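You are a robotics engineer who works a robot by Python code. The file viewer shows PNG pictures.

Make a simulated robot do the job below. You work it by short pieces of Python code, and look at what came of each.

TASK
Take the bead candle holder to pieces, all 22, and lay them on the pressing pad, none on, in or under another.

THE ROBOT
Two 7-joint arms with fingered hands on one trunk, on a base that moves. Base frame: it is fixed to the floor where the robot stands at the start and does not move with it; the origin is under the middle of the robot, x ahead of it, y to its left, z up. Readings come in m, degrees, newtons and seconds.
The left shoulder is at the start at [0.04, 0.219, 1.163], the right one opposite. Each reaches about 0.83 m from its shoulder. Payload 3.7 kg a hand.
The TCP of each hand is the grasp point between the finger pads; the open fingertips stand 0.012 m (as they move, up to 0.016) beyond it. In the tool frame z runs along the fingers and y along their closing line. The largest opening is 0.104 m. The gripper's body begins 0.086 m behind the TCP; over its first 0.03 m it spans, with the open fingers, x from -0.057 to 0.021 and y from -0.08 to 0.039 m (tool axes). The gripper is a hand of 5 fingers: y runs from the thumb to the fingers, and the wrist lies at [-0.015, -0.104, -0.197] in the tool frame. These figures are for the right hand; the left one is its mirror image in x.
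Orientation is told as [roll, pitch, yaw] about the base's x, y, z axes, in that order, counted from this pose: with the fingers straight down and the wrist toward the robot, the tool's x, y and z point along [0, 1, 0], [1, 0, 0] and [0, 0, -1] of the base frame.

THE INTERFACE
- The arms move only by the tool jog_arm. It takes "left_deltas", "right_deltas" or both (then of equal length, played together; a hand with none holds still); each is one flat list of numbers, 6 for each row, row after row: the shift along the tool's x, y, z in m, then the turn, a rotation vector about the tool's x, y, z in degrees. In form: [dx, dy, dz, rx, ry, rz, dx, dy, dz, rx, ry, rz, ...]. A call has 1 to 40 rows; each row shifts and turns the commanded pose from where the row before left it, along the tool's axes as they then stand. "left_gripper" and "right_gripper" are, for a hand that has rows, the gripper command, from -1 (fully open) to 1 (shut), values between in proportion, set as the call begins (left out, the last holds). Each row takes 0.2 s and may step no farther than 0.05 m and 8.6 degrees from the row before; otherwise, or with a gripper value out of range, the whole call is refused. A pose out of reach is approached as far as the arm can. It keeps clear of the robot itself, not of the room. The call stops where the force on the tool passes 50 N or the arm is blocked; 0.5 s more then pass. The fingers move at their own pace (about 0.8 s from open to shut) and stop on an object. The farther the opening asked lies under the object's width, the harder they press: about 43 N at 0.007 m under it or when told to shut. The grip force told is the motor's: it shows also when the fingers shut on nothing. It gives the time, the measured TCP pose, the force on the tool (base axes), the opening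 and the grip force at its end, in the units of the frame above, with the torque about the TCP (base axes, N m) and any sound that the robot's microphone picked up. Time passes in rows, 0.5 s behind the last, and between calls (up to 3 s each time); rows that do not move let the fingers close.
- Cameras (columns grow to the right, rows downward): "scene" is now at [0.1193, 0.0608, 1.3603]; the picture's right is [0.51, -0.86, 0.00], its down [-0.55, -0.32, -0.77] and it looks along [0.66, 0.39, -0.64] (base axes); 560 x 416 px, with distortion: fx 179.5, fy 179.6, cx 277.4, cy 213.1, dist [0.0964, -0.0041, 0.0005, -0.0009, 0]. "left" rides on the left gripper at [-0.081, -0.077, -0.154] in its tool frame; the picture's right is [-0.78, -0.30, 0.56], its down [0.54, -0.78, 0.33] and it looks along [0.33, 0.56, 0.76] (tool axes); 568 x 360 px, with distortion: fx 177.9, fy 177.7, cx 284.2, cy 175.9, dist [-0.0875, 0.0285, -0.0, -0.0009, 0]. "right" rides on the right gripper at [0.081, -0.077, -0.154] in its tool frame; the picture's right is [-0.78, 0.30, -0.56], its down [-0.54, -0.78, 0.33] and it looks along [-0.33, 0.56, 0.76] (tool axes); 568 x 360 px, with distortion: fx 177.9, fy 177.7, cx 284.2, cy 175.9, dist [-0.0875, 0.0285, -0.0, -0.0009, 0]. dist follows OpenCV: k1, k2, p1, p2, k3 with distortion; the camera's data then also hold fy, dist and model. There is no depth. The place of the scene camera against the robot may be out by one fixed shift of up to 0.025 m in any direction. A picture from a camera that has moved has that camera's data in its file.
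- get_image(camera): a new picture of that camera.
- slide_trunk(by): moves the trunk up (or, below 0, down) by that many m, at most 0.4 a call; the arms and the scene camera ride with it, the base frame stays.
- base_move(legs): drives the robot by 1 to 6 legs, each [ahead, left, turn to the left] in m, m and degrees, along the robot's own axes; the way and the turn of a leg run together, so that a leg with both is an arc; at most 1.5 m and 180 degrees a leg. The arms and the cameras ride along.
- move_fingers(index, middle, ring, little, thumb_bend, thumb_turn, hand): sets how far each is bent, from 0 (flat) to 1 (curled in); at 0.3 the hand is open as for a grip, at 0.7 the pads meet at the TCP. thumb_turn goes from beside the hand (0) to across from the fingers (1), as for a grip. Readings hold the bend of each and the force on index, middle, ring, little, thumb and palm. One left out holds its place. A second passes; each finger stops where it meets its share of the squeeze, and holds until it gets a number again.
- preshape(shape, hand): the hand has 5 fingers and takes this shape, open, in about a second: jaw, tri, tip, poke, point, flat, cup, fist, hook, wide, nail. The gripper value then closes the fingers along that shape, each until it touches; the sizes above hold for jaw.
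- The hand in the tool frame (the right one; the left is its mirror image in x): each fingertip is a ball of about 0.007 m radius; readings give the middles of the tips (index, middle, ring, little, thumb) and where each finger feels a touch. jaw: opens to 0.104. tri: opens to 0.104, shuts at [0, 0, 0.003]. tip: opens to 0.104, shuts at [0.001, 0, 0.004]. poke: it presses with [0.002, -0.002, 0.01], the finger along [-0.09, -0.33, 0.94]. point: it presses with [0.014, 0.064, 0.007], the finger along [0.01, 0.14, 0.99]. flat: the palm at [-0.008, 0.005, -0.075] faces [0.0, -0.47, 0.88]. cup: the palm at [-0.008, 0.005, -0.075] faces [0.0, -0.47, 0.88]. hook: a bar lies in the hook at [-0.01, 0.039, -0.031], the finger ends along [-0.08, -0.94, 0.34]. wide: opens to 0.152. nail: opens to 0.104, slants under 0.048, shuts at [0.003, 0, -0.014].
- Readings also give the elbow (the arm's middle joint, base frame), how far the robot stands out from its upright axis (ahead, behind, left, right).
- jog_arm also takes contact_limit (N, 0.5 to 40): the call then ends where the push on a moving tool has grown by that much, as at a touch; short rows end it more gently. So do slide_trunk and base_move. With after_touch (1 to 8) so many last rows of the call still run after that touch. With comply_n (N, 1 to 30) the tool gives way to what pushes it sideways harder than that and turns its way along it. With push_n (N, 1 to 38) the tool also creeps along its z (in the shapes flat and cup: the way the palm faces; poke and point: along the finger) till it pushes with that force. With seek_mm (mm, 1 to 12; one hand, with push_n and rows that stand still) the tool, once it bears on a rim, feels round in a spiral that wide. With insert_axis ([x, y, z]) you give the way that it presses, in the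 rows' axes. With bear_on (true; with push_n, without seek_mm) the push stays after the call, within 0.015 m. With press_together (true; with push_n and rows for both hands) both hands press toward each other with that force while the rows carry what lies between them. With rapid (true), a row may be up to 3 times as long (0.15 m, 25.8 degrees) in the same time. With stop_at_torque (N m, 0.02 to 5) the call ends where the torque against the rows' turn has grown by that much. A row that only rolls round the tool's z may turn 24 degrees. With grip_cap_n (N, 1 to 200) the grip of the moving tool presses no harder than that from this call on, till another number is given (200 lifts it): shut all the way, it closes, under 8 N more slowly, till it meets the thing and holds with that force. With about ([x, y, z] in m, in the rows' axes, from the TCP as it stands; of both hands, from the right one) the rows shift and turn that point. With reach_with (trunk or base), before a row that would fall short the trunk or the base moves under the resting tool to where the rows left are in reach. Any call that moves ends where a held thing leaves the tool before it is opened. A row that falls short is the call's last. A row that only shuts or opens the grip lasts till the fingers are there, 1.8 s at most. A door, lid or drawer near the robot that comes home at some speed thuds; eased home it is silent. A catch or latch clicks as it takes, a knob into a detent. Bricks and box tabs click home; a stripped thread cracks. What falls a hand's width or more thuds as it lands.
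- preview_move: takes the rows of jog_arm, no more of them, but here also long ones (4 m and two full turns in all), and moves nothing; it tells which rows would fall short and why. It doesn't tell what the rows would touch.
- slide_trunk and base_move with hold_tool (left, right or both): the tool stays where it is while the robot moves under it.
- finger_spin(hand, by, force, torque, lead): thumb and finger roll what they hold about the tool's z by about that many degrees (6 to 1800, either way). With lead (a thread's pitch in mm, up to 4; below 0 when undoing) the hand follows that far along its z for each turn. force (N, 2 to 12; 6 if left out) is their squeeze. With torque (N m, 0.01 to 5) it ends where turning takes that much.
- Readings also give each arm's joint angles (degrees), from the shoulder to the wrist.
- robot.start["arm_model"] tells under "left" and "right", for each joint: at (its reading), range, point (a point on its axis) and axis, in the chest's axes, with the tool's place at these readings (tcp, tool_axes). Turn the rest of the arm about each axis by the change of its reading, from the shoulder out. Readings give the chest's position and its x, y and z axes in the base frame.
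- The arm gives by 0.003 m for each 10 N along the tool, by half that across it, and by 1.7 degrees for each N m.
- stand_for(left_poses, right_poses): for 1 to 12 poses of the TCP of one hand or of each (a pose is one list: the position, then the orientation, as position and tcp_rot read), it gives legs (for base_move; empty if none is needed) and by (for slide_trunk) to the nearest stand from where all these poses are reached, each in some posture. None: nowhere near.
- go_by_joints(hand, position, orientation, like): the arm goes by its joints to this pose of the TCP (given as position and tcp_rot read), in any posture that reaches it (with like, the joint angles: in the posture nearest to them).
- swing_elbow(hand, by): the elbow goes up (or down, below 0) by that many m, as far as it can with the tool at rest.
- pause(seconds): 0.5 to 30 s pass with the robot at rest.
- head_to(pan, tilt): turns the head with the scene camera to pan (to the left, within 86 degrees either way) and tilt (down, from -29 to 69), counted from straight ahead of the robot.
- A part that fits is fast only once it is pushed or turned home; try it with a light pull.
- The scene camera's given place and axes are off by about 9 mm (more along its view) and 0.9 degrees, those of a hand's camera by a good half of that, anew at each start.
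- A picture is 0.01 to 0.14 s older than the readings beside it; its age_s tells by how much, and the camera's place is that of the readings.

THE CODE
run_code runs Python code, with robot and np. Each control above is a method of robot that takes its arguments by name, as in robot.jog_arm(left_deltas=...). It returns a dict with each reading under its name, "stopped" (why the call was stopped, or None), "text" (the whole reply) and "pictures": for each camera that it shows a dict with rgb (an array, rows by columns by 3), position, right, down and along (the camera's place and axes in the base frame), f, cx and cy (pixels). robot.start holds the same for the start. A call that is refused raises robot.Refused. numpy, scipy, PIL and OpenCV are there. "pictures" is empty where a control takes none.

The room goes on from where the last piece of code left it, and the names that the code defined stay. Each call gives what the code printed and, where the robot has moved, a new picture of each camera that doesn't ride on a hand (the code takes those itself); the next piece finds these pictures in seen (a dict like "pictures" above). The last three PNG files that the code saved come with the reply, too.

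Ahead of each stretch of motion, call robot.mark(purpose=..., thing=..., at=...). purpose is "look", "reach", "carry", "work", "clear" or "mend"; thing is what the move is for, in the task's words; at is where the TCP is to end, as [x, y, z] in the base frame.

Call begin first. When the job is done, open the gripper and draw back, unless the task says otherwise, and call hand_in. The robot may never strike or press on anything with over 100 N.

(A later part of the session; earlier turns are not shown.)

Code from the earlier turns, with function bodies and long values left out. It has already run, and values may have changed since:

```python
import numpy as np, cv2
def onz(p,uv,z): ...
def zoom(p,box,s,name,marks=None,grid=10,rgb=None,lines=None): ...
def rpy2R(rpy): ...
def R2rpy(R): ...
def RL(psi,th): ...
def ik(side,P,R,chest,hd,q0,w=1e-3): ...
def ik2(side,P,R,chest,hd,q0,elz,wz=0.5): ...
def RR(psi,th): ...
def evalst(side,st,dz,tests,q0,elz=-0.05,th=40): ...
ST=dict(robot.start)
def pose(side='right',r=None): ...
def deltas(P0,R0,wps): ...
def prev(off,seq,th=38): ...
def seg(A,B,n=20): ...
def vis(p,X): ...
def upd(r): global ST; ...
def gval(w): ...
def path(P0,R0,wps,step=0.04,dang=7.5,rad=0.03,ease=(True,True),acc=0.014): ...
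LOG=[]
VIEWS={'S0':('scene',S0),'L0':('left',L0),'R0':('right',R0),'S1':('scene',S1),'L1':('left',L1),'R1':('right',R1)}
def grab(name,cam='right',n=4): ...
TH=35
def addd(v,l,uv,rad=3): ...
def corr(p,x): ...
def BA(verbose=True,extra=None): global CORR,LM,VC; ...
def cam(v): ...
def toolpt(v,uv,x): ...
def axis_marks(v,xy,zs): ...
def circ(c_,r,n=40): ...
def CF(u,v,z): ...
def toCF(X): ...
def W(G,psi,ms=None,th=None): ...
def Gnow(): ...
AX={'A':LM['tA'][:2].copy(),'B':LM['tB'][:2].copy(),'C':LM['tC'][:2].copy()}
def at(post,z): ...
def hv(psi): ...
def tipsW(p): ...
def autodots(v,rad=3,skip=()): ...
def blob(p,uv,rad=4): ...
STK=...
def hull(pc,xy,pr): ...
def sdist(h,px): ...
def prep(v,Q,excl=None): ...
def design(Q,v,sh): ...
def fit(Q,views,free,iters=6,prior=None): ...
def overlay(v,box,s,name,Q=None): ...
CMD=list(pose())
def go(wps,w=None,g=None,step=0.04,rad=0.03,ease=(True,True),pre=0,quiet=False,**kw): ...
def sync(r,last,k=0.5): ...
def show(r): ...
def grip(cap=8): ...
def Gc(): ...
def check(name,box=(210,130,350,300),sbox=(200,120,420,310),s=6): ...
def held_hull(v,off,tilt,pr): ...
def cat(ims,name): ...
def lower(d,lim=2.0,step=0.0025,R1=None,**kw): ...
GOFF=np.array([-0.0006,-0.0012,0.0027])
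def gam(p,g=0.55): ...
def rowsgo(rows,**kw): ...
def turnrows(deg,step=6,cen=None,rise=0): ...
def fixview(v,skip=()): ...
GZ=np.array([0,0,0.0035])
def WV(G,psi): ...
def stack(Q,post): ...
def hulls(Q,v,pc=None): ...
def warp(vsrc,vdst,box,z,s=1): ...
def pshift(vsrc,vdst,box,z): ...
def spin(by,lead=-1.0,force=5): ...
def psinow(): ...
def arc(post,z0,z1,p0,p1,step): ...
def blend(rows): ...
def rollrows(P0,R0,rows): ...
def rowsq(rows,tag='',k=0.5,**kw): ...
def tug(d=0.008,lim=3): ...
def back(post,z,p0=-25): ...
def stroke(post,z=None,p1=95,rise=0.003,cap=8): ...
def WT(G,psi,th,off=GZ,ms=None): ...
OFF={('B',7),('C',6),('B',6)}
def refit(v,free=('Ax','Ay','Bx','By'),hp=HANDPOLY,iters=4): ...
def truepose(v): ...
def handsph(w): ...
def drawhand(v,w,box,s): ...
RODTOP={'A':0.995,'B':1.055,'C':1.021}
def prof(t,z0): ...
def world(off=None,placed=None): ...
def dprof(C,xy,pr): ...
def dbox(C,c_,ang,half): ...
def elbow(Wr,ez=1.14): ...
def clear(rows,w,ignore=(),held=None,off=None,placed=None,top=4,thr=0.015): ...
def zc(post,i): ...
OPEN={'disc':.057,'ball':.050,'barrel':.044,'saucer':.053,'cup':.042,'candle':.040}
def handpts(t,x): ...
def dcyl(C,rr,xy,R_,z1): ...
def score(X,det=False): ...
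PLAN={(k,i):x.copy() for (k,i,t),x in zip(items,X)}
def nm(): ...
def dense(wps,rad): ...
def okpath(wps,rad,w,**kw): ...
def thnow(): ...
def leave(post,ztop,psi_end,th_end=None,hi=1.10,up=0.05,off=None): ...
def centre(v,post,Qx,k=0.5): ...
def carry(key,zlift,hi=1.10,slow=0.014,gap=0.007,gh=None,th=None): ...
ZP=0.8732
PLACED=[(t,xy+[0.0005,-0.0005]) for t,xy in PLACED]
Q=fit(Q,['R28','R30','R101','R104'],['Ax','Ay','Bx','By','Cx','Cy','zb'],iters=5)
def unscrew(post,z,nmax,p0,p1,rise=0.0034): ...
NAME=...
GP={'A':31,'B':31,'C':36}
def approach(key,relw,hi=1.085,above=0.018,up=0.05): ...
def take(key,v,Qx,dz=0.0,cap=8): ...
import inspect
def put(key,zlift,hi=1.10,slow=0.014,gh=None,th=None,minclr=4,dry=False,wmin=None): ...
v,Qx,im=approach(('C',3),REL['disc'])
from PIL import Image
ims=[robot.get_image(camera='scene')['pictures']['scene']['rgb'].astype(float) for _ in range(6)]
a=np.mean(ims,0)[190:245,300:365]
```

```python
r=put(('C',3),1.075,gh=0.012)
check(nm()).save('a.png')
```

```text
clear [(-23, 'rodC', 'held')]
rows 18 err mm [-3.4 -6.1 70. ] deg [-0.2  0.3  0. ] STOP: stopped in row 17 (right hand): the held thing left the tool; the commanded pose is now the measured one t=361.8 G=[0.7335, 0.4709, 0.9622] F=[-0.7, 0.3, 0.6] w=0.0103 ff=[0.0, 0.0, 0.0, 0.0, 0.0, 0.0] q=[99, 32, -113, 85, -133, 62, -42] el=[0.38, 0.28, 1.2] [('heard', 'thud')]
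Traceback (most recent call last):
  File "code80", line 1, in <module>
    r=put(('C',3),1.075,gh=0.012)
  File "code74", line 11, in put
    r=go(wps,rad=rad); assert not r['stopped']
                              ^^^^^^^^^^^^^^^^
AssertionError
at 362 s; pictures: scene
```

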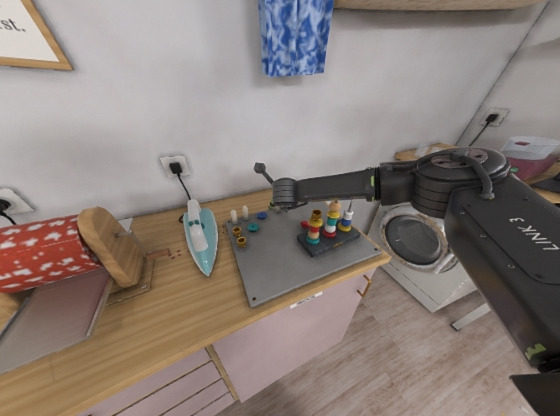

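```python
print(LOG[-1]['text'])
v=nm(); check(v,box=(150,80,450,360),s=3).save('a.png')
zoom(VIEWS['S'+v][1],(280,190,370,265),12,None).save('b.png')
```

```text
clock: 361.8
left_position: [0.3264, 1.0175, 1.3012]
left_tcp_rot: [-0.1, -0.1, 0.3]
left_force: [-0.1, -0.1, 0.0]
left_torque: [-0.02, 0.01, 0.01]
left_width: 0.1036
left_gripper_force: 0.1
left_shape: jaw
left_bend: [0.3, 0.3, 0.3, 0.3, 0.3, 0.97]
left_finger forces: [0.1, 0.0, 0.1, 0.0, 0.1, 0.0]
left_fingertips: [[-0.0064, 0.0578, 0.0035], [0.0107, 0.0591, 0.0049], [0.0275, 0.0592, 0.0002], [0.0427, 0.0566, -0.0186], [-0.0011, -0.0585, 0.0023]]
left_joint angles: [35.3, 121.4, 16.2, 108.3, 124.1, -92.0, 24.1]
left_elbow: [0.0152, 1.1356, 1.3207]
right_position: [0.7334, 0.4693, 0.9648]
right_tcp_rot: [34.6, 0.0, -53.9]
right_force: [-0.7, 0.3, 0.6]
right_torque: [0.0, 0.04, -0.01]
right_width: 0.0103
right_gripper_force: 0.0
right_shape: tip
right_bend: [0.64, 0.93, 0.95, 0.96, 0.65, 1.0]
right_finger forces: [0.0, 0.0, 0.0, 0.0, 0.0, 0.0]
right_fingertips: [[-0.0005, 0.0128, 0.004], [-0.0089, -0.0039, -0.0481], [-0.0254, -0.0062, -0.0563], [-0.0377, -0.0085, -0.0617], [-0.0003, -0.0146, 0.0026]]
right_joint angles: [98.7, 32.1, -112.9, 85.4, -133.1, 61.7, -41.9]
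right_elbow: [0.3761, 0.2779, 1.2021]
right joints allow a turn about the tool's z of: [90.0, -160.0]
trunk travel left (down, up): [-0.404, 0.067]
robot x, y, heading: [0.0607, 0.6436, -0.1]
stands out: [0.694, 0.341, 0.565, 0.449]
chest position: [0.0592, 0.6486, 1.1671]
chest axes: [[1.0, 0.0033, -0.0003], [-0.0033, 1.0, -0.0005], [0.0003, 0.0005, 1.0]]
head pan, tilt: [-18.1, 38.0]
heard: thud
stopped in row 17 (right hand): the held thing left the tool; the commanded pose is now the measured one
at 363 s; pictures: a.png, b.png
```

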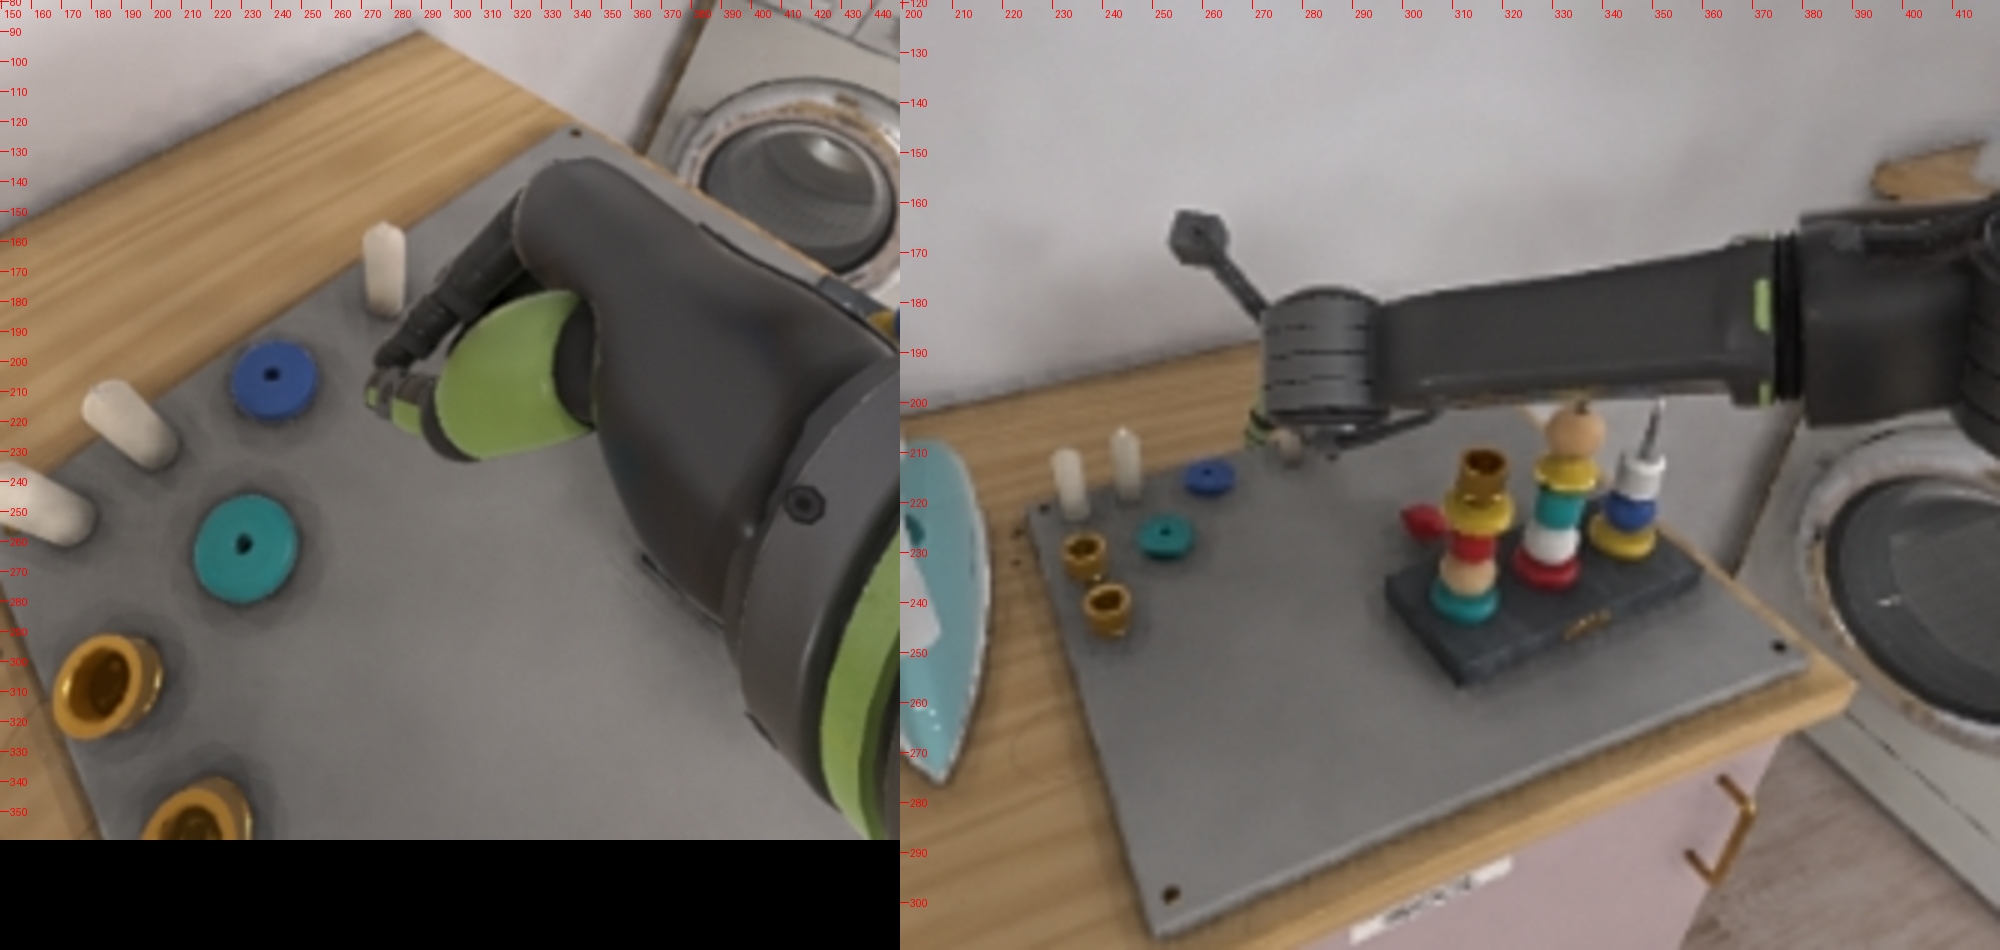

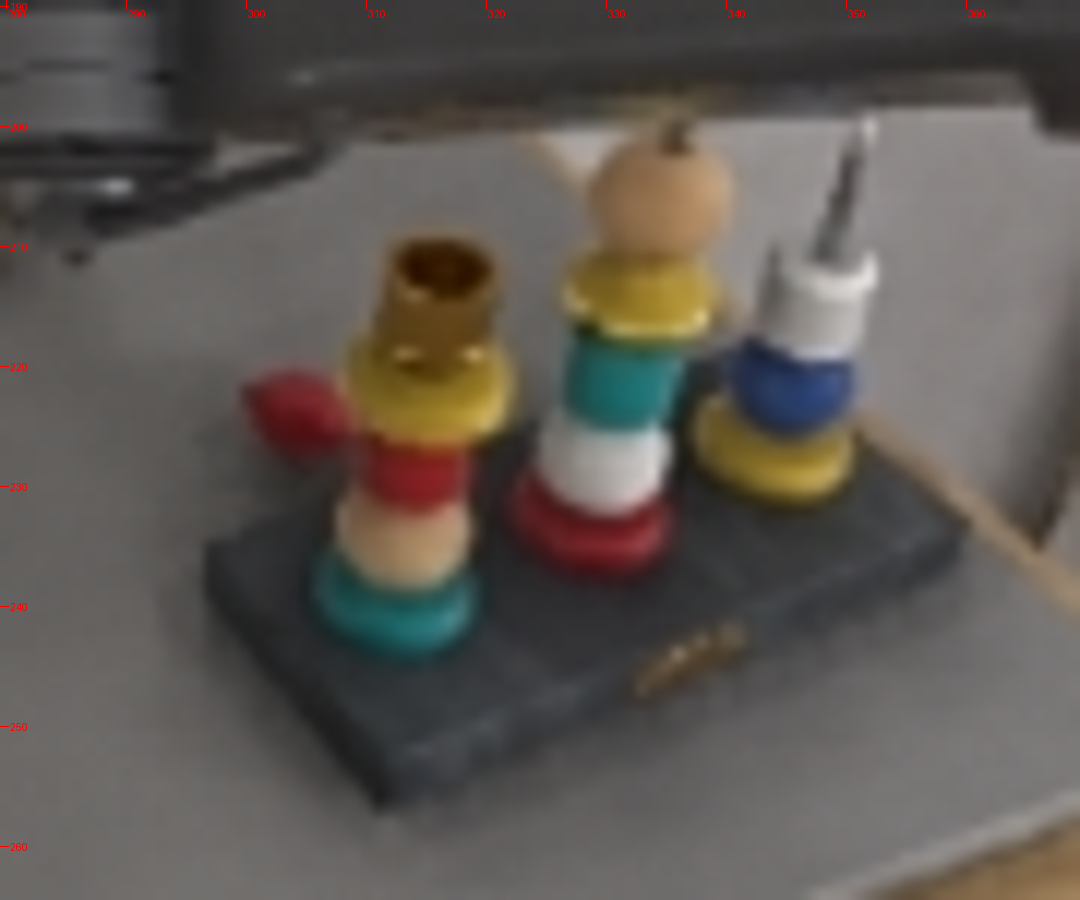

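```python
for r_ in LOG:
    t=r_.get('right_touch')
    if t and t[0] and t[4] and r_['right_finger forces'][0]>2:
        R=rpy2R(r_['right_tcp_rot']); th=np.degrees(np.arccos(-R[2,2]))
        f=np.array(r_['right_fingertips']); d0=np.array(t[0])-f[0]; d4=np.array(t[4])-f[4]
        print(round(r_['clock']),'th',round(th),'w',r_['right_width'],'F',r_['right_finger forces'][0],'idx',(d0*1000).round(1),'thb',(d4*1000).round(1),'T',(np.array(t[0])*1000).round(1),(np.array(t[4])*1000).round(1))
```

```text
25 th 35 w 0.0174 F 7.2 idx [-1.8 -3.3 -1. ] thb [-0.8  4.3 -0.4] T [-0.9  9.7  2.9] [  0.2 -12.3   2.2]
29 th 35 w 0.0173 F 7.1 idx [-1.9 -3.1 -1.3] thb [-0.6  5.1 -1.2] T [-1.   9.9  2.6] [ -0.3 -12.3   1.9]
31 th 35 w 0.0177 F 7.5 idx [-1.9 -3.5 -1.4] thb [-0.8  7.2 -1.3] T [-1.   9.5  2.5] [  0.2 -10.9   1.8]
40 th 35 w 0.0153 F 7.9 idx [ 0.1 -3.8  1.3] thb [ 2.1  5.1 -0.1] T [1.4 8.9 5.1] [  2.1 -11.8   3.5]
44 th 35 w 0.0152 F 6.7 idx [ 1.  -5.   1.8] thb [ 1.6  5.  -0.9] T [2.3 7.7 5.6] [  1.6 -11.9   2.7]
46 th 40 w 0.0144 F 7.2 idx [-0.8 -3.8  0.7] thb [1.2 5.  0.7] T [0.5 8.9 4.5] [  1.7 -11.9   3.6]
55 th 35 w 0.0245 F 8.6 idx [ 0.2 -3.5 -0.2] thb [ 0.8  4.1 -1.4] T [ 0.3 14.4  4. ] [  0.2 -16.    1.5]
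56 th 35 w 0.0242 F 9.4 idx [ 0.9 -3.   1.1] thb [ 0.7  4.6 -0.7] T [ 1.  14.9  5.3] [  0.1 -15.5   2.2]
59 th 35 w 0.0236 F 7.6 idx [ 0.4 -3.9  1.2] thb [-1.   6.1 -1.2] T [ 0.5 14.   5.4] [ -1.3 -14.5   1.6]
62 th 35 w 0.0212 F 17.5 idx [ 1.1 -3.8 -0.9] thb [-1.1  4.4 -0.8] T [ 0.3 13.9  3.5] [ -0.6 -15.5   2. ]
62 th 35 w 0.0213 F 17.5 idx [ 0.7 -3.8 -0.1] thb [-1.2  5.4 -0.6] T [-0.1 13.9  4.3] [ -0.2 -14.8   2.5]
65 th 35 w 0.0213 F 18.8 idx [ 0.7 -4.1 -0.5] thb [ 0.2  5.6 -1.1] T [-0.1 13.6  3.9] [  1.2 -14.6   2. ]
67 th 35 w 0.0226 F 11.2 idx [ 0.2 -4.5 -0.7] thb [-0.2  6.  -2.8] T [ 0.2 15.1  3.8] [ -0.3 -14.    0.9]
203 th 0 w 0.0243 F 6.6 idx [-0.5 -4.8 -0.9] thb [0.4 5.9 0.8] T [-0.7 15.6  3.3] [ -0.5 -12.6   3.4]
211 th 0 w 0.0258 F 7.9 idx [-0.2 -4.  -0.1] thb [ 0.3  5.8 -1.2] T [-0.1 15.7  3.8] [  0.3 -13.8   2.2]
212 th 0 w 0.0255 F 7.9 idx [-0.4 -4.3  0.6] thb [ 0.   4.6 -1.3] T [-0.7 16.4  4.3] [  0.2 -13.2   2. ]
220 th 0 w 0.0276 F 7.2 idx [ 1.5 -4.9 -0.2] thb [-0.6  6.1  0.2] T [ 1.6 16.1  3.6] [ -1.  -12.6   1.5]
227 th 0 w 0.0233 F 7.9 idx [ 0.  -4.5 -0.5] thb [ 1.6  5.5 -0.8] T [ 0.2 14.3  4.1] [  1.1 -14.5   2.3]
228 th 0 w 0.0232 F 7.3 idx [-0.5 -4.5 -0.8] thb [ 1.7  5.2 -0.6] T [-0.3 14.3  3.8] [  1.2 -14.8   2.5]
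232 th 3 w 0.0232 F 7.2 idx [-0.6 -5.3 -0.2] thb [1.2 4.6 0.3] T [-0.4 13.5  4.4] [  0.7 -15.4   3.4]
234 th 3 w 0.0225 F 7.4 idx [-0.4 -3.4 -0.3] thb [-0.2  5.4  1.8] T [-0.6 14.1  3.7] [  0.5 -15.    3.9]
242 th 35 w 0.0384 F 7.1 idx [ 0.2 -3.6  0.8] thb [-0.4  4.7 -1.4] T [ 0.4 21.1  4.7] [ -1.5 -22.2   1.6]
246 th 35 w 0.0376 F 7.0 idx [ 0.  -4.  -0.3] thb [ 0.3  5.5 -1. ] T [ 1.1 20.8  3.7] [ -0.8 -21.4   2. ]
248 th 35 w 0.0377 F 7.4 idx [ 0.2 -4.5  0. ] thb [0.2 5.5 0.5] T [ 1.3 20.3  4. ] [ -0.9 -21.4   3.5]
255 th 35 w 0.0185 F 5.0 idx [-1.8 -5.7 -1.2] thb [-1.6  6.2 -1. ] T [-0.8 10.7  2.8] [-0.8 -9.9  2.1]
259 th 35 w 0.0177 F 6.9 idx [-1.3 -3.4 -1.3] thb [-2.3  6.2 -0.9] T [-0.7 12.3  2.7] [-1.6 -9.   1.8]
260 th 35 w 0.018 F 7.1 idx [-0.9 -3.1 -1.4] thb [-0.6  5.8 -0.9] T [-0.3 12.6  2.6] [ 0.2 -9.4  1.6]
271 th 0 w 0.0242 F 12.3 idx [-0.8 -3.3 -0.9] thb [ 0.2  4.4 -2.7] T [-0.5 14.   3.2] [  0.9 -14.2   1.2]
279 th 0 w 0.0229 F 7.8 idx [ 1.2 -5.   0.4] thb [-0.3  4.8  0.2] T [ 0.8 14.1  3.8] [  0.7 -15.3   2.7]
287 th 0 w 0.0197 F 8.9 idx [ 1.5 -4.3 -0.8] thb [-1.3  5.6  0.9] T [ 1.3 13.5  4.3] [ -1.  -15.1   3.5]
295 th 0 w 0.0209 F 8.6 idx [ 0.5 -4.3 -1.7] thb [-0.8  4.  -0.7] T [ 1.7 13.9  4.2] [  0.4 -15.7   2.4]
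304 th 0 w 0.0232 F 6.3 idx [ 0.8 -3.9  0.4] thb [-0.9  5.6 -0.2] T [ 0.2 15.   4.2] [  0.7 -13.7   2.6]
312 th 0 w 0.0232 F 6.8 idx [ 1.3 -3.2 -0.3] thb [-0.1  5.6  0.5] T [ 1.  15.4  3.5] [  0.9 -13.7   3. ]
320 th 0 w 0.0208 F 9.3 idx [-0.3 -4.3 -0.7] thb [-0.7  5.5  0.2] T [-0.3 14.1  4.2] [ -1.6 -14.5   2.8]
329 th 0 w 0.0212 F 7.7 idx [ 0.3 -4.6 -1.4] thb [-1.2  6.5  0.4] T [ 1.2 14.3  3.8] [ -0.5 -13.7   3.4]
330 th 0 w 0.0212 F 7.8 idx [ 0.2 -5.1 -1.5] thb [0.3 6.4 0.1] T [ 1.1 13.8  3.7] [  0.3 -13.6   3.3]
334 th 0 w 0.0219 F 8.5 idx [ 0.3 -4.1 -0.2] thb [-1.1  5.4  0.3] T [ 0.3 14.1  3.9] [ -0.2 -15.    3.1]
336 th 0 w 0.0227 F 7.5 idx [ 0.1 -4.8  0. ] thb [-1.7  5.  -0.1] T [ 0.1 13.4  4.1] [ -1.5 -15.2   3. ]
344 th 35 w 0.0387 F 7.3 idx [ 0.1 -4.4  0.6] thb [-1.1  5.3 -2.1] T [ 0.  20.3  4.5] [ -1.1 -23.4   1.7]
349 th 35 w 0.0373 F 7.2 idx [ 0.1 -3.7  0.7] thb [-0.7  5.2 -1.3] T [ 0.  21.   4.6] [ -0.7 -23.5   2.5]
350 th 35 w 0.0369 F 6.7 idx [ 0.7 -4.2  1. ] thb [-2.9  4.6  0.9] T [ 0.1 19.8  5. ] [ -2.3 -23.8   4.1]
358 th 35 w 0.0333 F 8.0 idx [-2.3 -5.2 -1.8] thb [-1.3  5.3 -1.6] T [-1.4 17.9  2.5] [ -1.4 -20.7   2. ]
at 363 s; pictures: none, as the robot has not moved
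```

```python
s='S'+v; print(fixview(s)); pc=cam(s)
p=VIEWS[s][1]; rgb=p['rgb'].astype(float)
sub=rgb[218:231,297:309]; m=np.clip((sub[...,0]-sub[...,1])/60,0,1)
yy,xx=np.mgrid[218:231,297:309]; uv=np.array([(m*xx).sum()/m.sum(),(m*yy).sum()/m.sum()]); print(uv,m.sum())
P_=onz(pc,uv+[0.3,0],ZP+0.015); print(P_,toCF(P_)); 
for k in 'ABC': print(k,toCF(np.r_[AX[k],0.9]))
for q in [(296.6,235.4),(311,251.5),(359.5,232.5)]: print(q,toCF(onz(pc,np.array(q),0.8997)))
v2=nm(); grab('S'+v2,'scene',n=4)
p2=VIEWS['S'+v2][1]; sub=p2['rgb'].astype(float)[218:231,297:309]; m=np.clip((sub[...,0]-sub[...,1])/60,0,1); print((m*xx).sum()/m.sum(),(m*yy).sum()/m.sum())
```

```text
(['dFR', 'dFL', 'dBL'], array([0. , 0.1, 0.2]))
[304.28357365 223.80633305] 58.95
[0.68032725 0.3549999  0.8882    ] [0.19229277 0.16133372 0.8882    ]
A [0.10086016 0.18558327 0.9       ]
B [0.10507794 0.11576295 0.9       ]
C [0.10892037 0.04610551 0.9       ]
(296.6, 235.4) [0.13822668 0.22657033 0.8997    ]
(311, 251.5) [0.05553999 0.21915039 0.8997    ]
(359.5, 232.5) [0.06273107 0.01630628 0.8997    ]
304.2614434147712 223.81971356360577
at 363 s; pictures: none, as the robot has not moved
```

```python
PLACED.append(('saucer',P_[:2].copy()))
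robot.mark(purpose='reach',thing=NAME[('C',2)],at=list(W(at('C',zc('C',2)),GP['C'])[0]))
r=upd(robot.preshape(shape='tri',hand='right')); LOG.append(r); show(r)
print(r['right_fingertips'],r['right_bend'],r['right_width']); print(Gc(),Gnow())
check(nm(),box=(150,80,450,360),s=3).save('a.png')
```

```text
t=363.5 G=[0.7341, 0.4715, 0.961] F=[0.6, 0.2, 0.6] w=0.0946 ff=[0.0, 0.0, 0.0, 0.0, 0.0, 0.0] q=[99, 32, -113, 86, -133, 61, -42] el=[0.37, 0.28, 1.2] 
[[0.0069, 0.0518, 0.0047], [-0.0092, 0.0564, 0.004], [-0.0254, -0.0062, -0.0563], [-0.0361, -0.0076, -0.0615], [0.0002, -0.0534, 0.0037]] [0.34, 0.32, 0.96, 0.97, 0.36, 0.99] 0.0946
[0.73353271 0.47088194 0.96223683] [0.7341315  0.47148455 0.96103838]
at 364 s; pictures: scene, a.png
```

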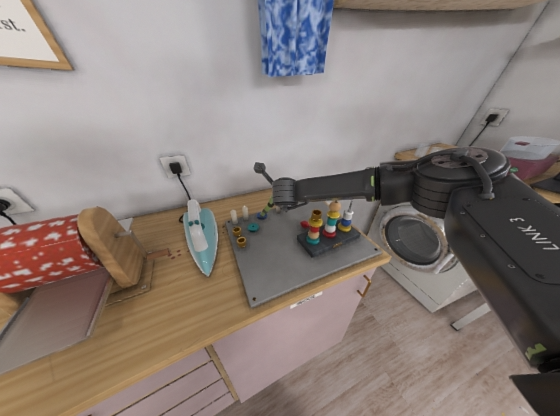

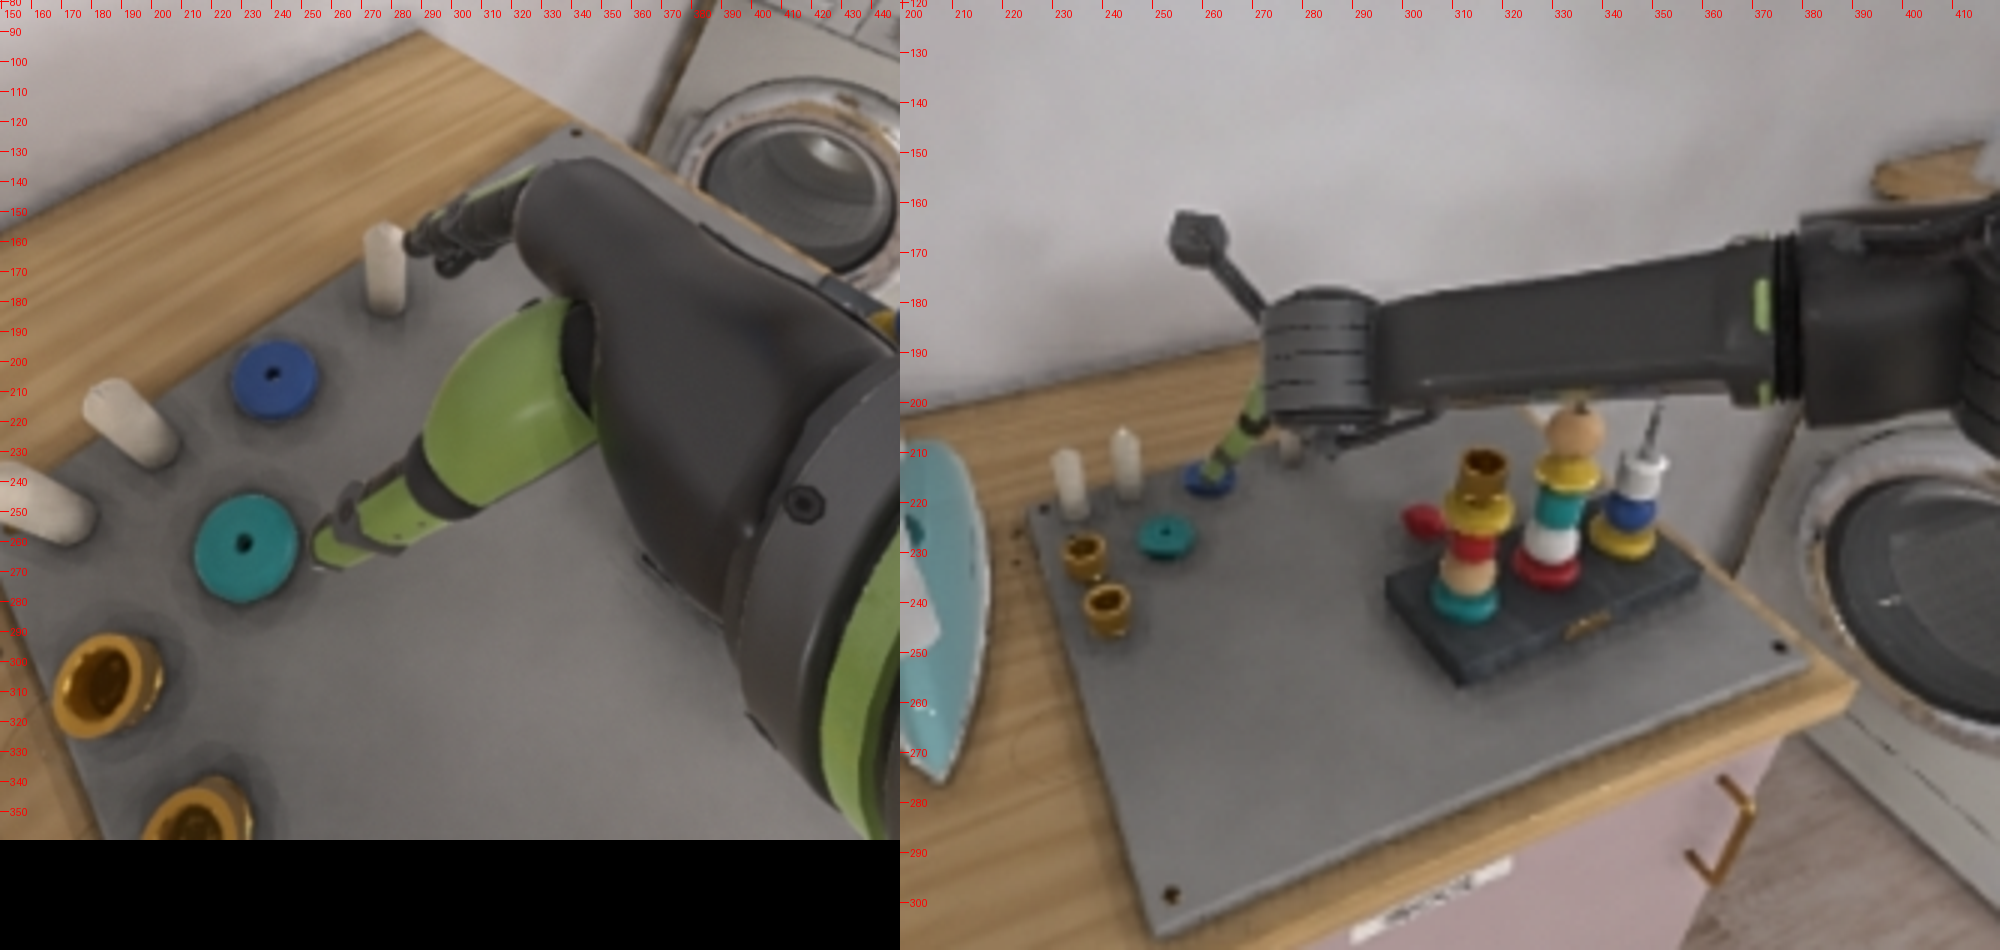

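```python
SHAPE=['tri']
_handtip=handsph
def handsph(w):
    n,C,r=_handtip(w)
    if SHAPE[0]=='tip': return n,C,r
    keep=[i for i,x in enumerate(n) if x not in('index','middle')]
    n=[n[i] for i in keep]; C=list(C[keep]); r=list(r[keep]); a_=w/2
    for name,pts in (('index',[((.007,a_+.008,.004),.007),((.008,a_*.85+.017,-.014),.008),((.009,a_*.55+.027,-.034),.009),((.009,.026,-.075),.013)]),
                     ('middle',[((-.010,a_+.008,.004),.007),((-.010,a_*.85+.018,-.014),.008),((-.010,a_*.55+.029,-.034),.009),((-.010,.026,-.078),.013)])):
        for (p0,r0),(p1,r1) in zip(pts[:-1],pts[1:]):
            for t in np.linspace(0,1,4): n.append(name); C.append(np.array(p0)*(1-t)+np.array(p1)*t); r.append(r0*(1-t)+r1*t)
    return n,np.array(C),np.array(r)
# clearance of the coming grips with the three-finger hand
off=set(OFF)
for key in [('C',2),('C',1),('B',4),('B',3),('B',2),('B',1)]:
    k,i=key; t=STK[k][i]
    for th in (35,25,15):
        rows=[W(at(k,z),GP[k],th=th) for z in np.linspace(zc(k,i)-0.003,RODTOP[k]+0.02,12)]
        print(key,t,th,clear(rows,OPEN[t],ignore=(f'{k}{i}{t}',),off=off))
    off.add(key)
v,Qx,im=approach(('C',2),OPEN['barrel']+0.002,up=0.02); im.save('a.png'); print(ST['right_fingertips'])
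```

```text
('C', 2) barrel 35 [(14, 'C1ball', 'middle')]
('C', 2) barrel 25 [(15, 'C1ball', 'thumb')]
('C', 2) barrel 15 [(15, 'C1ball', 'thumb')]
('C', 1) ball 35 [(10, 'C0disc', 'middle'), (12, 'base', 'middle')]
('C', 1) ball 25 [(11, 'C0disc', 'middle'), (13, 'base', 'middle'), (14, 'rodC', 'palm')]
('C', 1) ball 15 [(-2, 'rodC', 'palm'), (12, 'C0disc', 'thumb'), (14, 'base', 'middle')]
('B', 4) ball 35 [(13, 'rodC', 'middle')]
('B', 4) ball 25 []
('B', 4) ball 15 []
('B', 3) saucer 35 [(5, 'rodC', 'middle'), (13, 'A3disc', 'thumb'), (14, 'B2barrel', 'thumb')]
('B', 3) saucer 25 [(6, 'rodC', 'middle'), (13, 'A3disc', 'thumb'), (14, 'B2barrel', 'thumb')]
('B', 3) saucer 15 [(9, 'rodC', 'middle'), (10, 'rodB', 'palm'), (13, 'A3disc', 'thumb'), (14, 'B2barrel', 'thumb')]
('B', 2) barrel 35 [(7, 'rodC', 'middle'), (14, 'B1ball', 'middle')]
('B', 2) barrel 25 [(9, 'rodC', 'middle'), (14, 'rodB', 'palm'), (15, 'B1ball', 'thumb')]
('B', 2) barrel 15 [(-2, 'rodB', 'palm'), (11, 'rodC', 'middle'), (15, 'B1ball', 'thumb'), (15, 'A3disc', 'thumb')]
('B', 1) ball 35 [(6, 'rodC', 'middle'), (10, 'B0disc', 'middle'), (12, 'base', 'middle'), (13, 'C0disc', 'middle')]
('B', 1) ball 25 [(7, 'rodC', 'middle'), (11, 'B0disc', 'middle'), (13, 'C0disc', 'middle'), (13, 'base', 'middle')]
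('B', 1) ball 15 [(-2, 'rodB', 'palm'), (10, 'rodC', 'middle'), (12, 'B0disc', 'thumb'), (13, 'A3disc', 'thumb')]
   clear []
rows 13 err mm [ 0.3 -2.  -2.6] deg [0.  0.  0.4] t=367.8 G=[0.609, 0.2301, 1.0364] F=[-0.1, 0.4, -0.1] w=0.0454 ff=[0.0, 0.0, 0.1, 0.1, 0.0, 0.0] q=[111, 80, -109, 105, -120, 52, -84] el=[0.17, 0.12, 1.19] 
   rods moved mm {'A': [-0.3, -0.8], 'B': [-0.6, -0.6], 'C': [-0.4, 0.1]}
[[0.0082, 0.0306, 0.0034], [-0.0082, 0.0297, 0.0037], [-0.0254, -0.0062, -0.0563], [-0.0361, -0.0076, -0.0615], [-0.0005, -0.0308, 0.0032]]
at 368 s; pictures: scene, a.png
```

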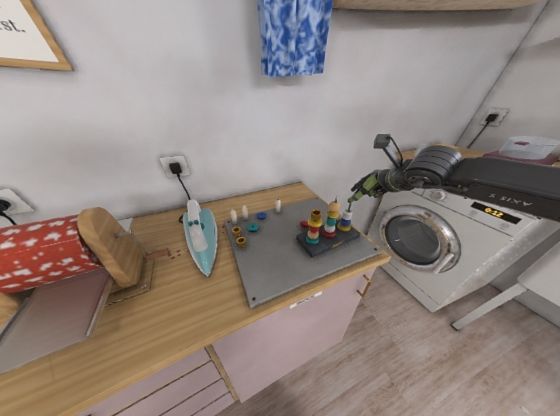

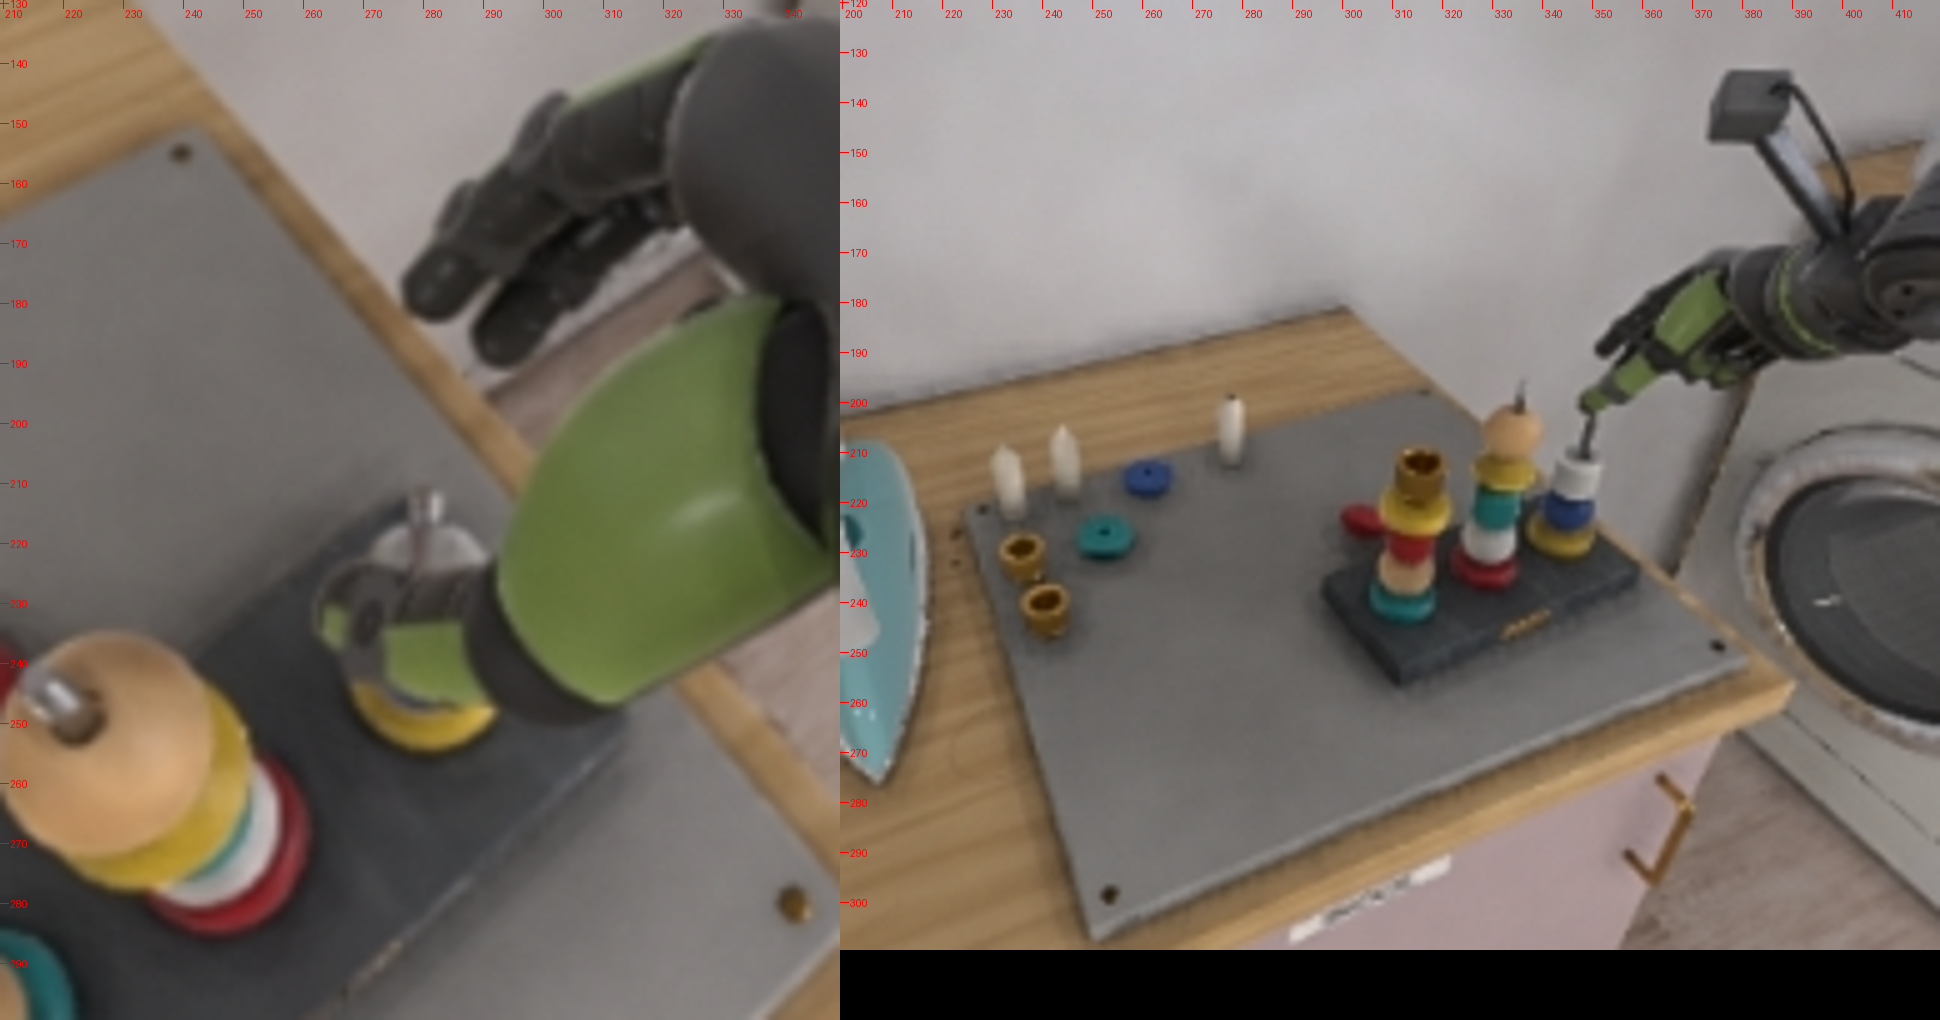

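```python
def tshow():
    t=ST['right_touch']; f=np.array(ST['right_fingertips']); R=pose()[1]
    for j,n_ in ((0,'index'),(1,'middle'),(4,'thumb')):
        print('   ',n_,'tip',(f[j]*1000).round(1),'touch',None if t[j] is None else (np.array(t[j])*1000).round(1),'F',ST['right_finger forces'][j])
take(('C',2),v,Qx,dz=0.001).save('a.png'); tshow()
```

```text
piece from pinch mm [-0.7  1.1] aim-axis [-0.3  0. ]
rows 5 err mm [ 1.1 -1.7  0.2] deg [-0.  -0.1  0.3] t=369.3 G=[0.6095, 0.2305, 0.9627] F=[-0.5, -0.1, -0.4] w=0.0432 ff=[0.0, 0.0, 0.0, 0.1, 0.0, 0.1] q=[105, 79, -117, 105, -132, 42, -72] el=[0.18, 0.12, 1.18] 
t=370.6 G=[0.6097, 0.2308, 0.9627] F=[0.5, 0.4, -1.2] w=0.0218 ff=[3.6, 2.7, 0.0, 0.1, 6.5, 0.0] q=[105, 79, -117, 105, -132, 42, -72] el=[0.18, 0.12, 1.18] 
   tips [0.0091, 0.0146, 0.0036] [0.0007, -0.0207, 0.0031]
   touch [[0.0066, 0.0117, 0.0033], [-0.0084, 0.0117, 0.0036], None, None, [-0.0011, -0.0161, 0.0019]]
    index tip [ 9.1 14.6  3.6] touch [ 6.6 11.7  3.3] F 3.6
    middle tip [-9.5 17.6  3.6] touch [-8.4 11.7  3.6] F 2.7
    thumb tip [  0.7 -20.7   3.1] touch [ -1.1 -16.1   1.9] F 6.5
at 371 s; pictures: scene, a.png
```

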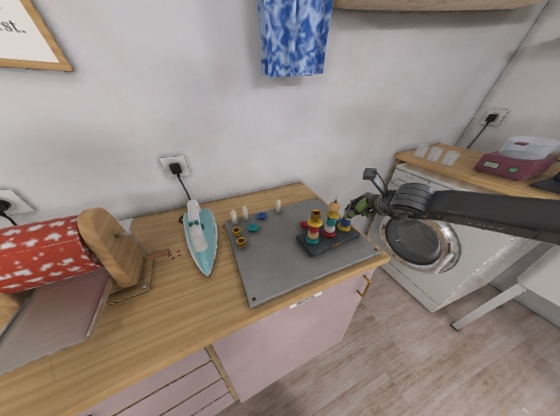

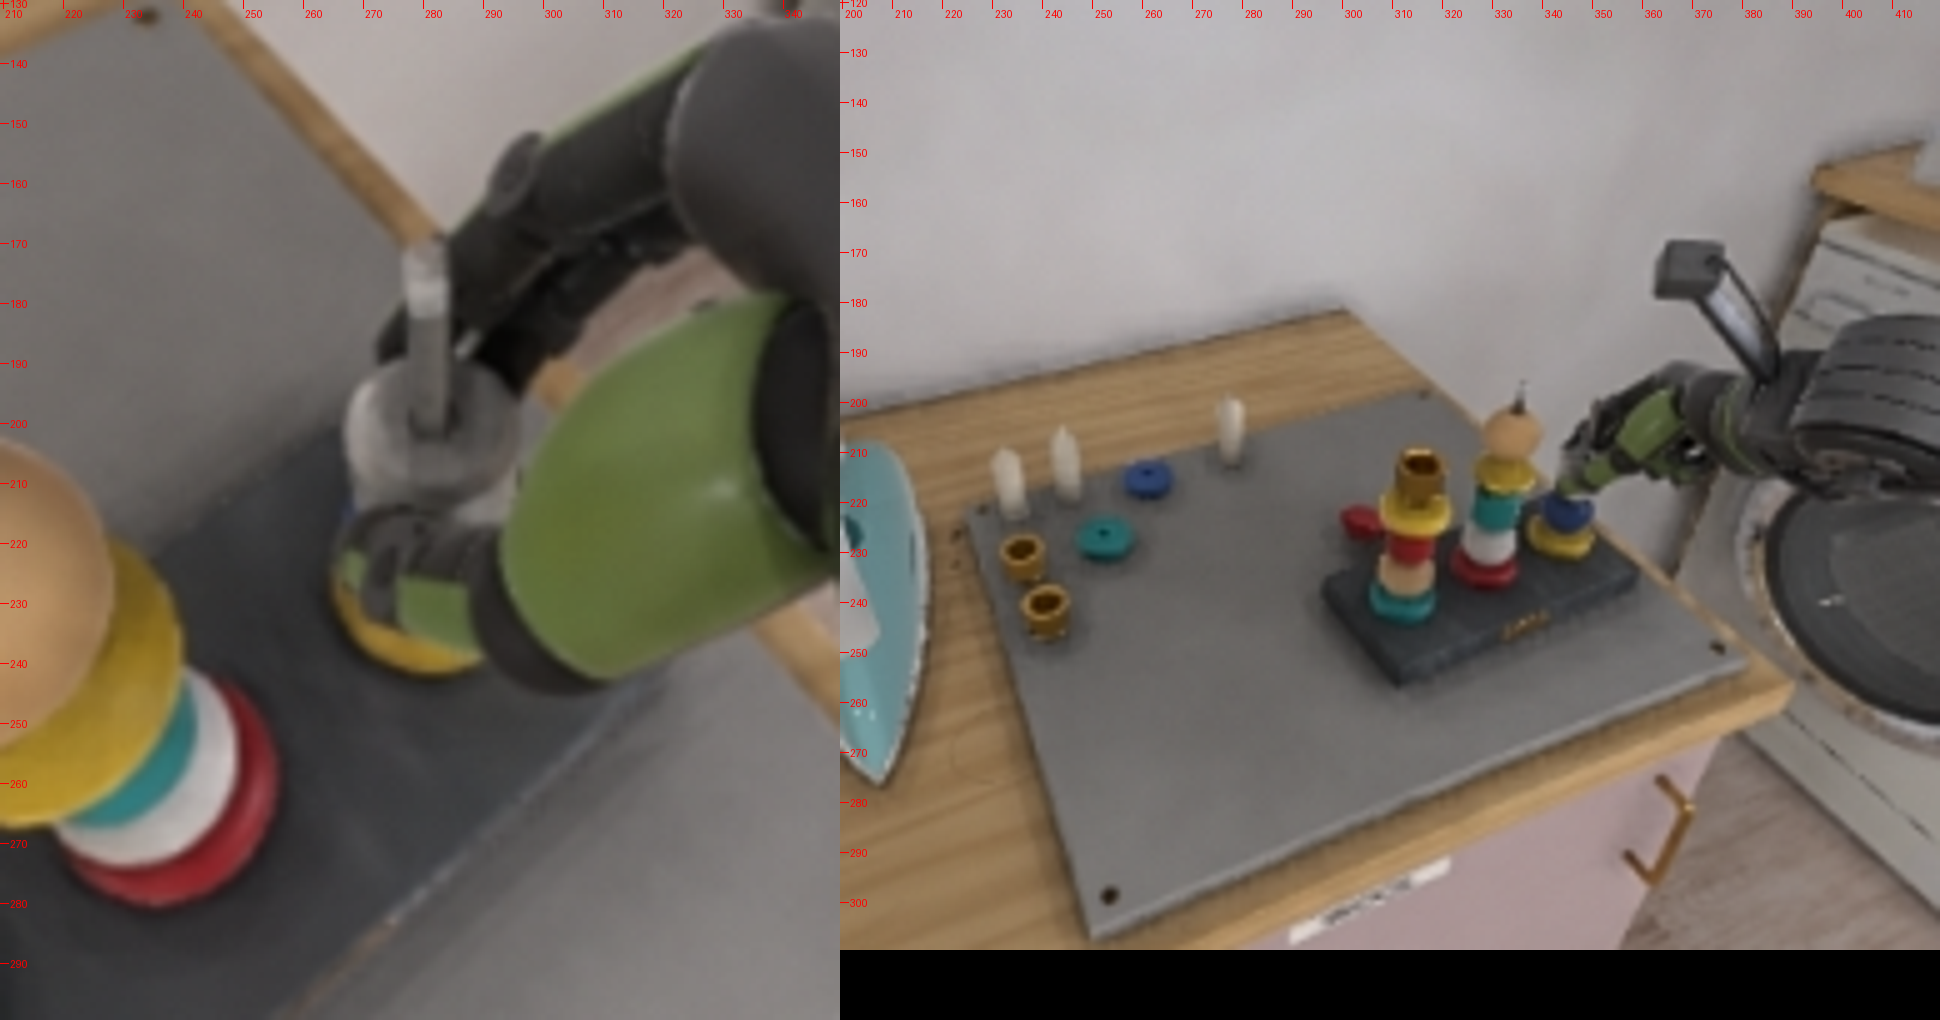

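```python
PLAN[('C',2)]=np.array([.263,.280,30.])
r=put(('C',2),1.078,gh=0.0165); tshow()
check(nm()).save('a.png')
```

```text
clear [(-17, 'rodC', 'held')]
rows 20 err mm [-0.1  0.9  1.1] deg [-0.1 -0.1  0.3] t=375.6 G=[0.739, 0.481, 0.8978] F=[0.5, 0.5, 0.1] w=0.0209 ff=[4.6, 3.7, 0.0, 0.0, 8.0, 0.0] q=[91, 29, -113, 80, -140, 59, -37] el=[0.39, 0.29, 1.16] 
STOP: stopped in row 6 (right hand): the force on the tool changed by as much as was asked; the commanded pose now l t=377.3 G=[0.7396, 0.4809, 0.8887] F=[0.0, -0.1, 0.3] w=0.021 ff=[4.7, 4.2, 0.0, 0.0, 8.0, 0.0] q=[90, 28, -114, 80, -141, 58, -36] el=[0.39, 0.29, 1.16] 
   placed at [0.2636 0.2808 0.8887] h 0.0155
    index tip [ 9.1 14.6  3.6] touch [ 7.3 11.   3.1] F 4.7
    middle tip [-9.2 16.6  3.3] touch [-7.6 12.1  4.1] F 4.2
    thumb tip [  1.5 -21.4   3.1] touch [  0.  -15.9   1.2] F 8.0
at 377 s; pictures: scene, a.png
```

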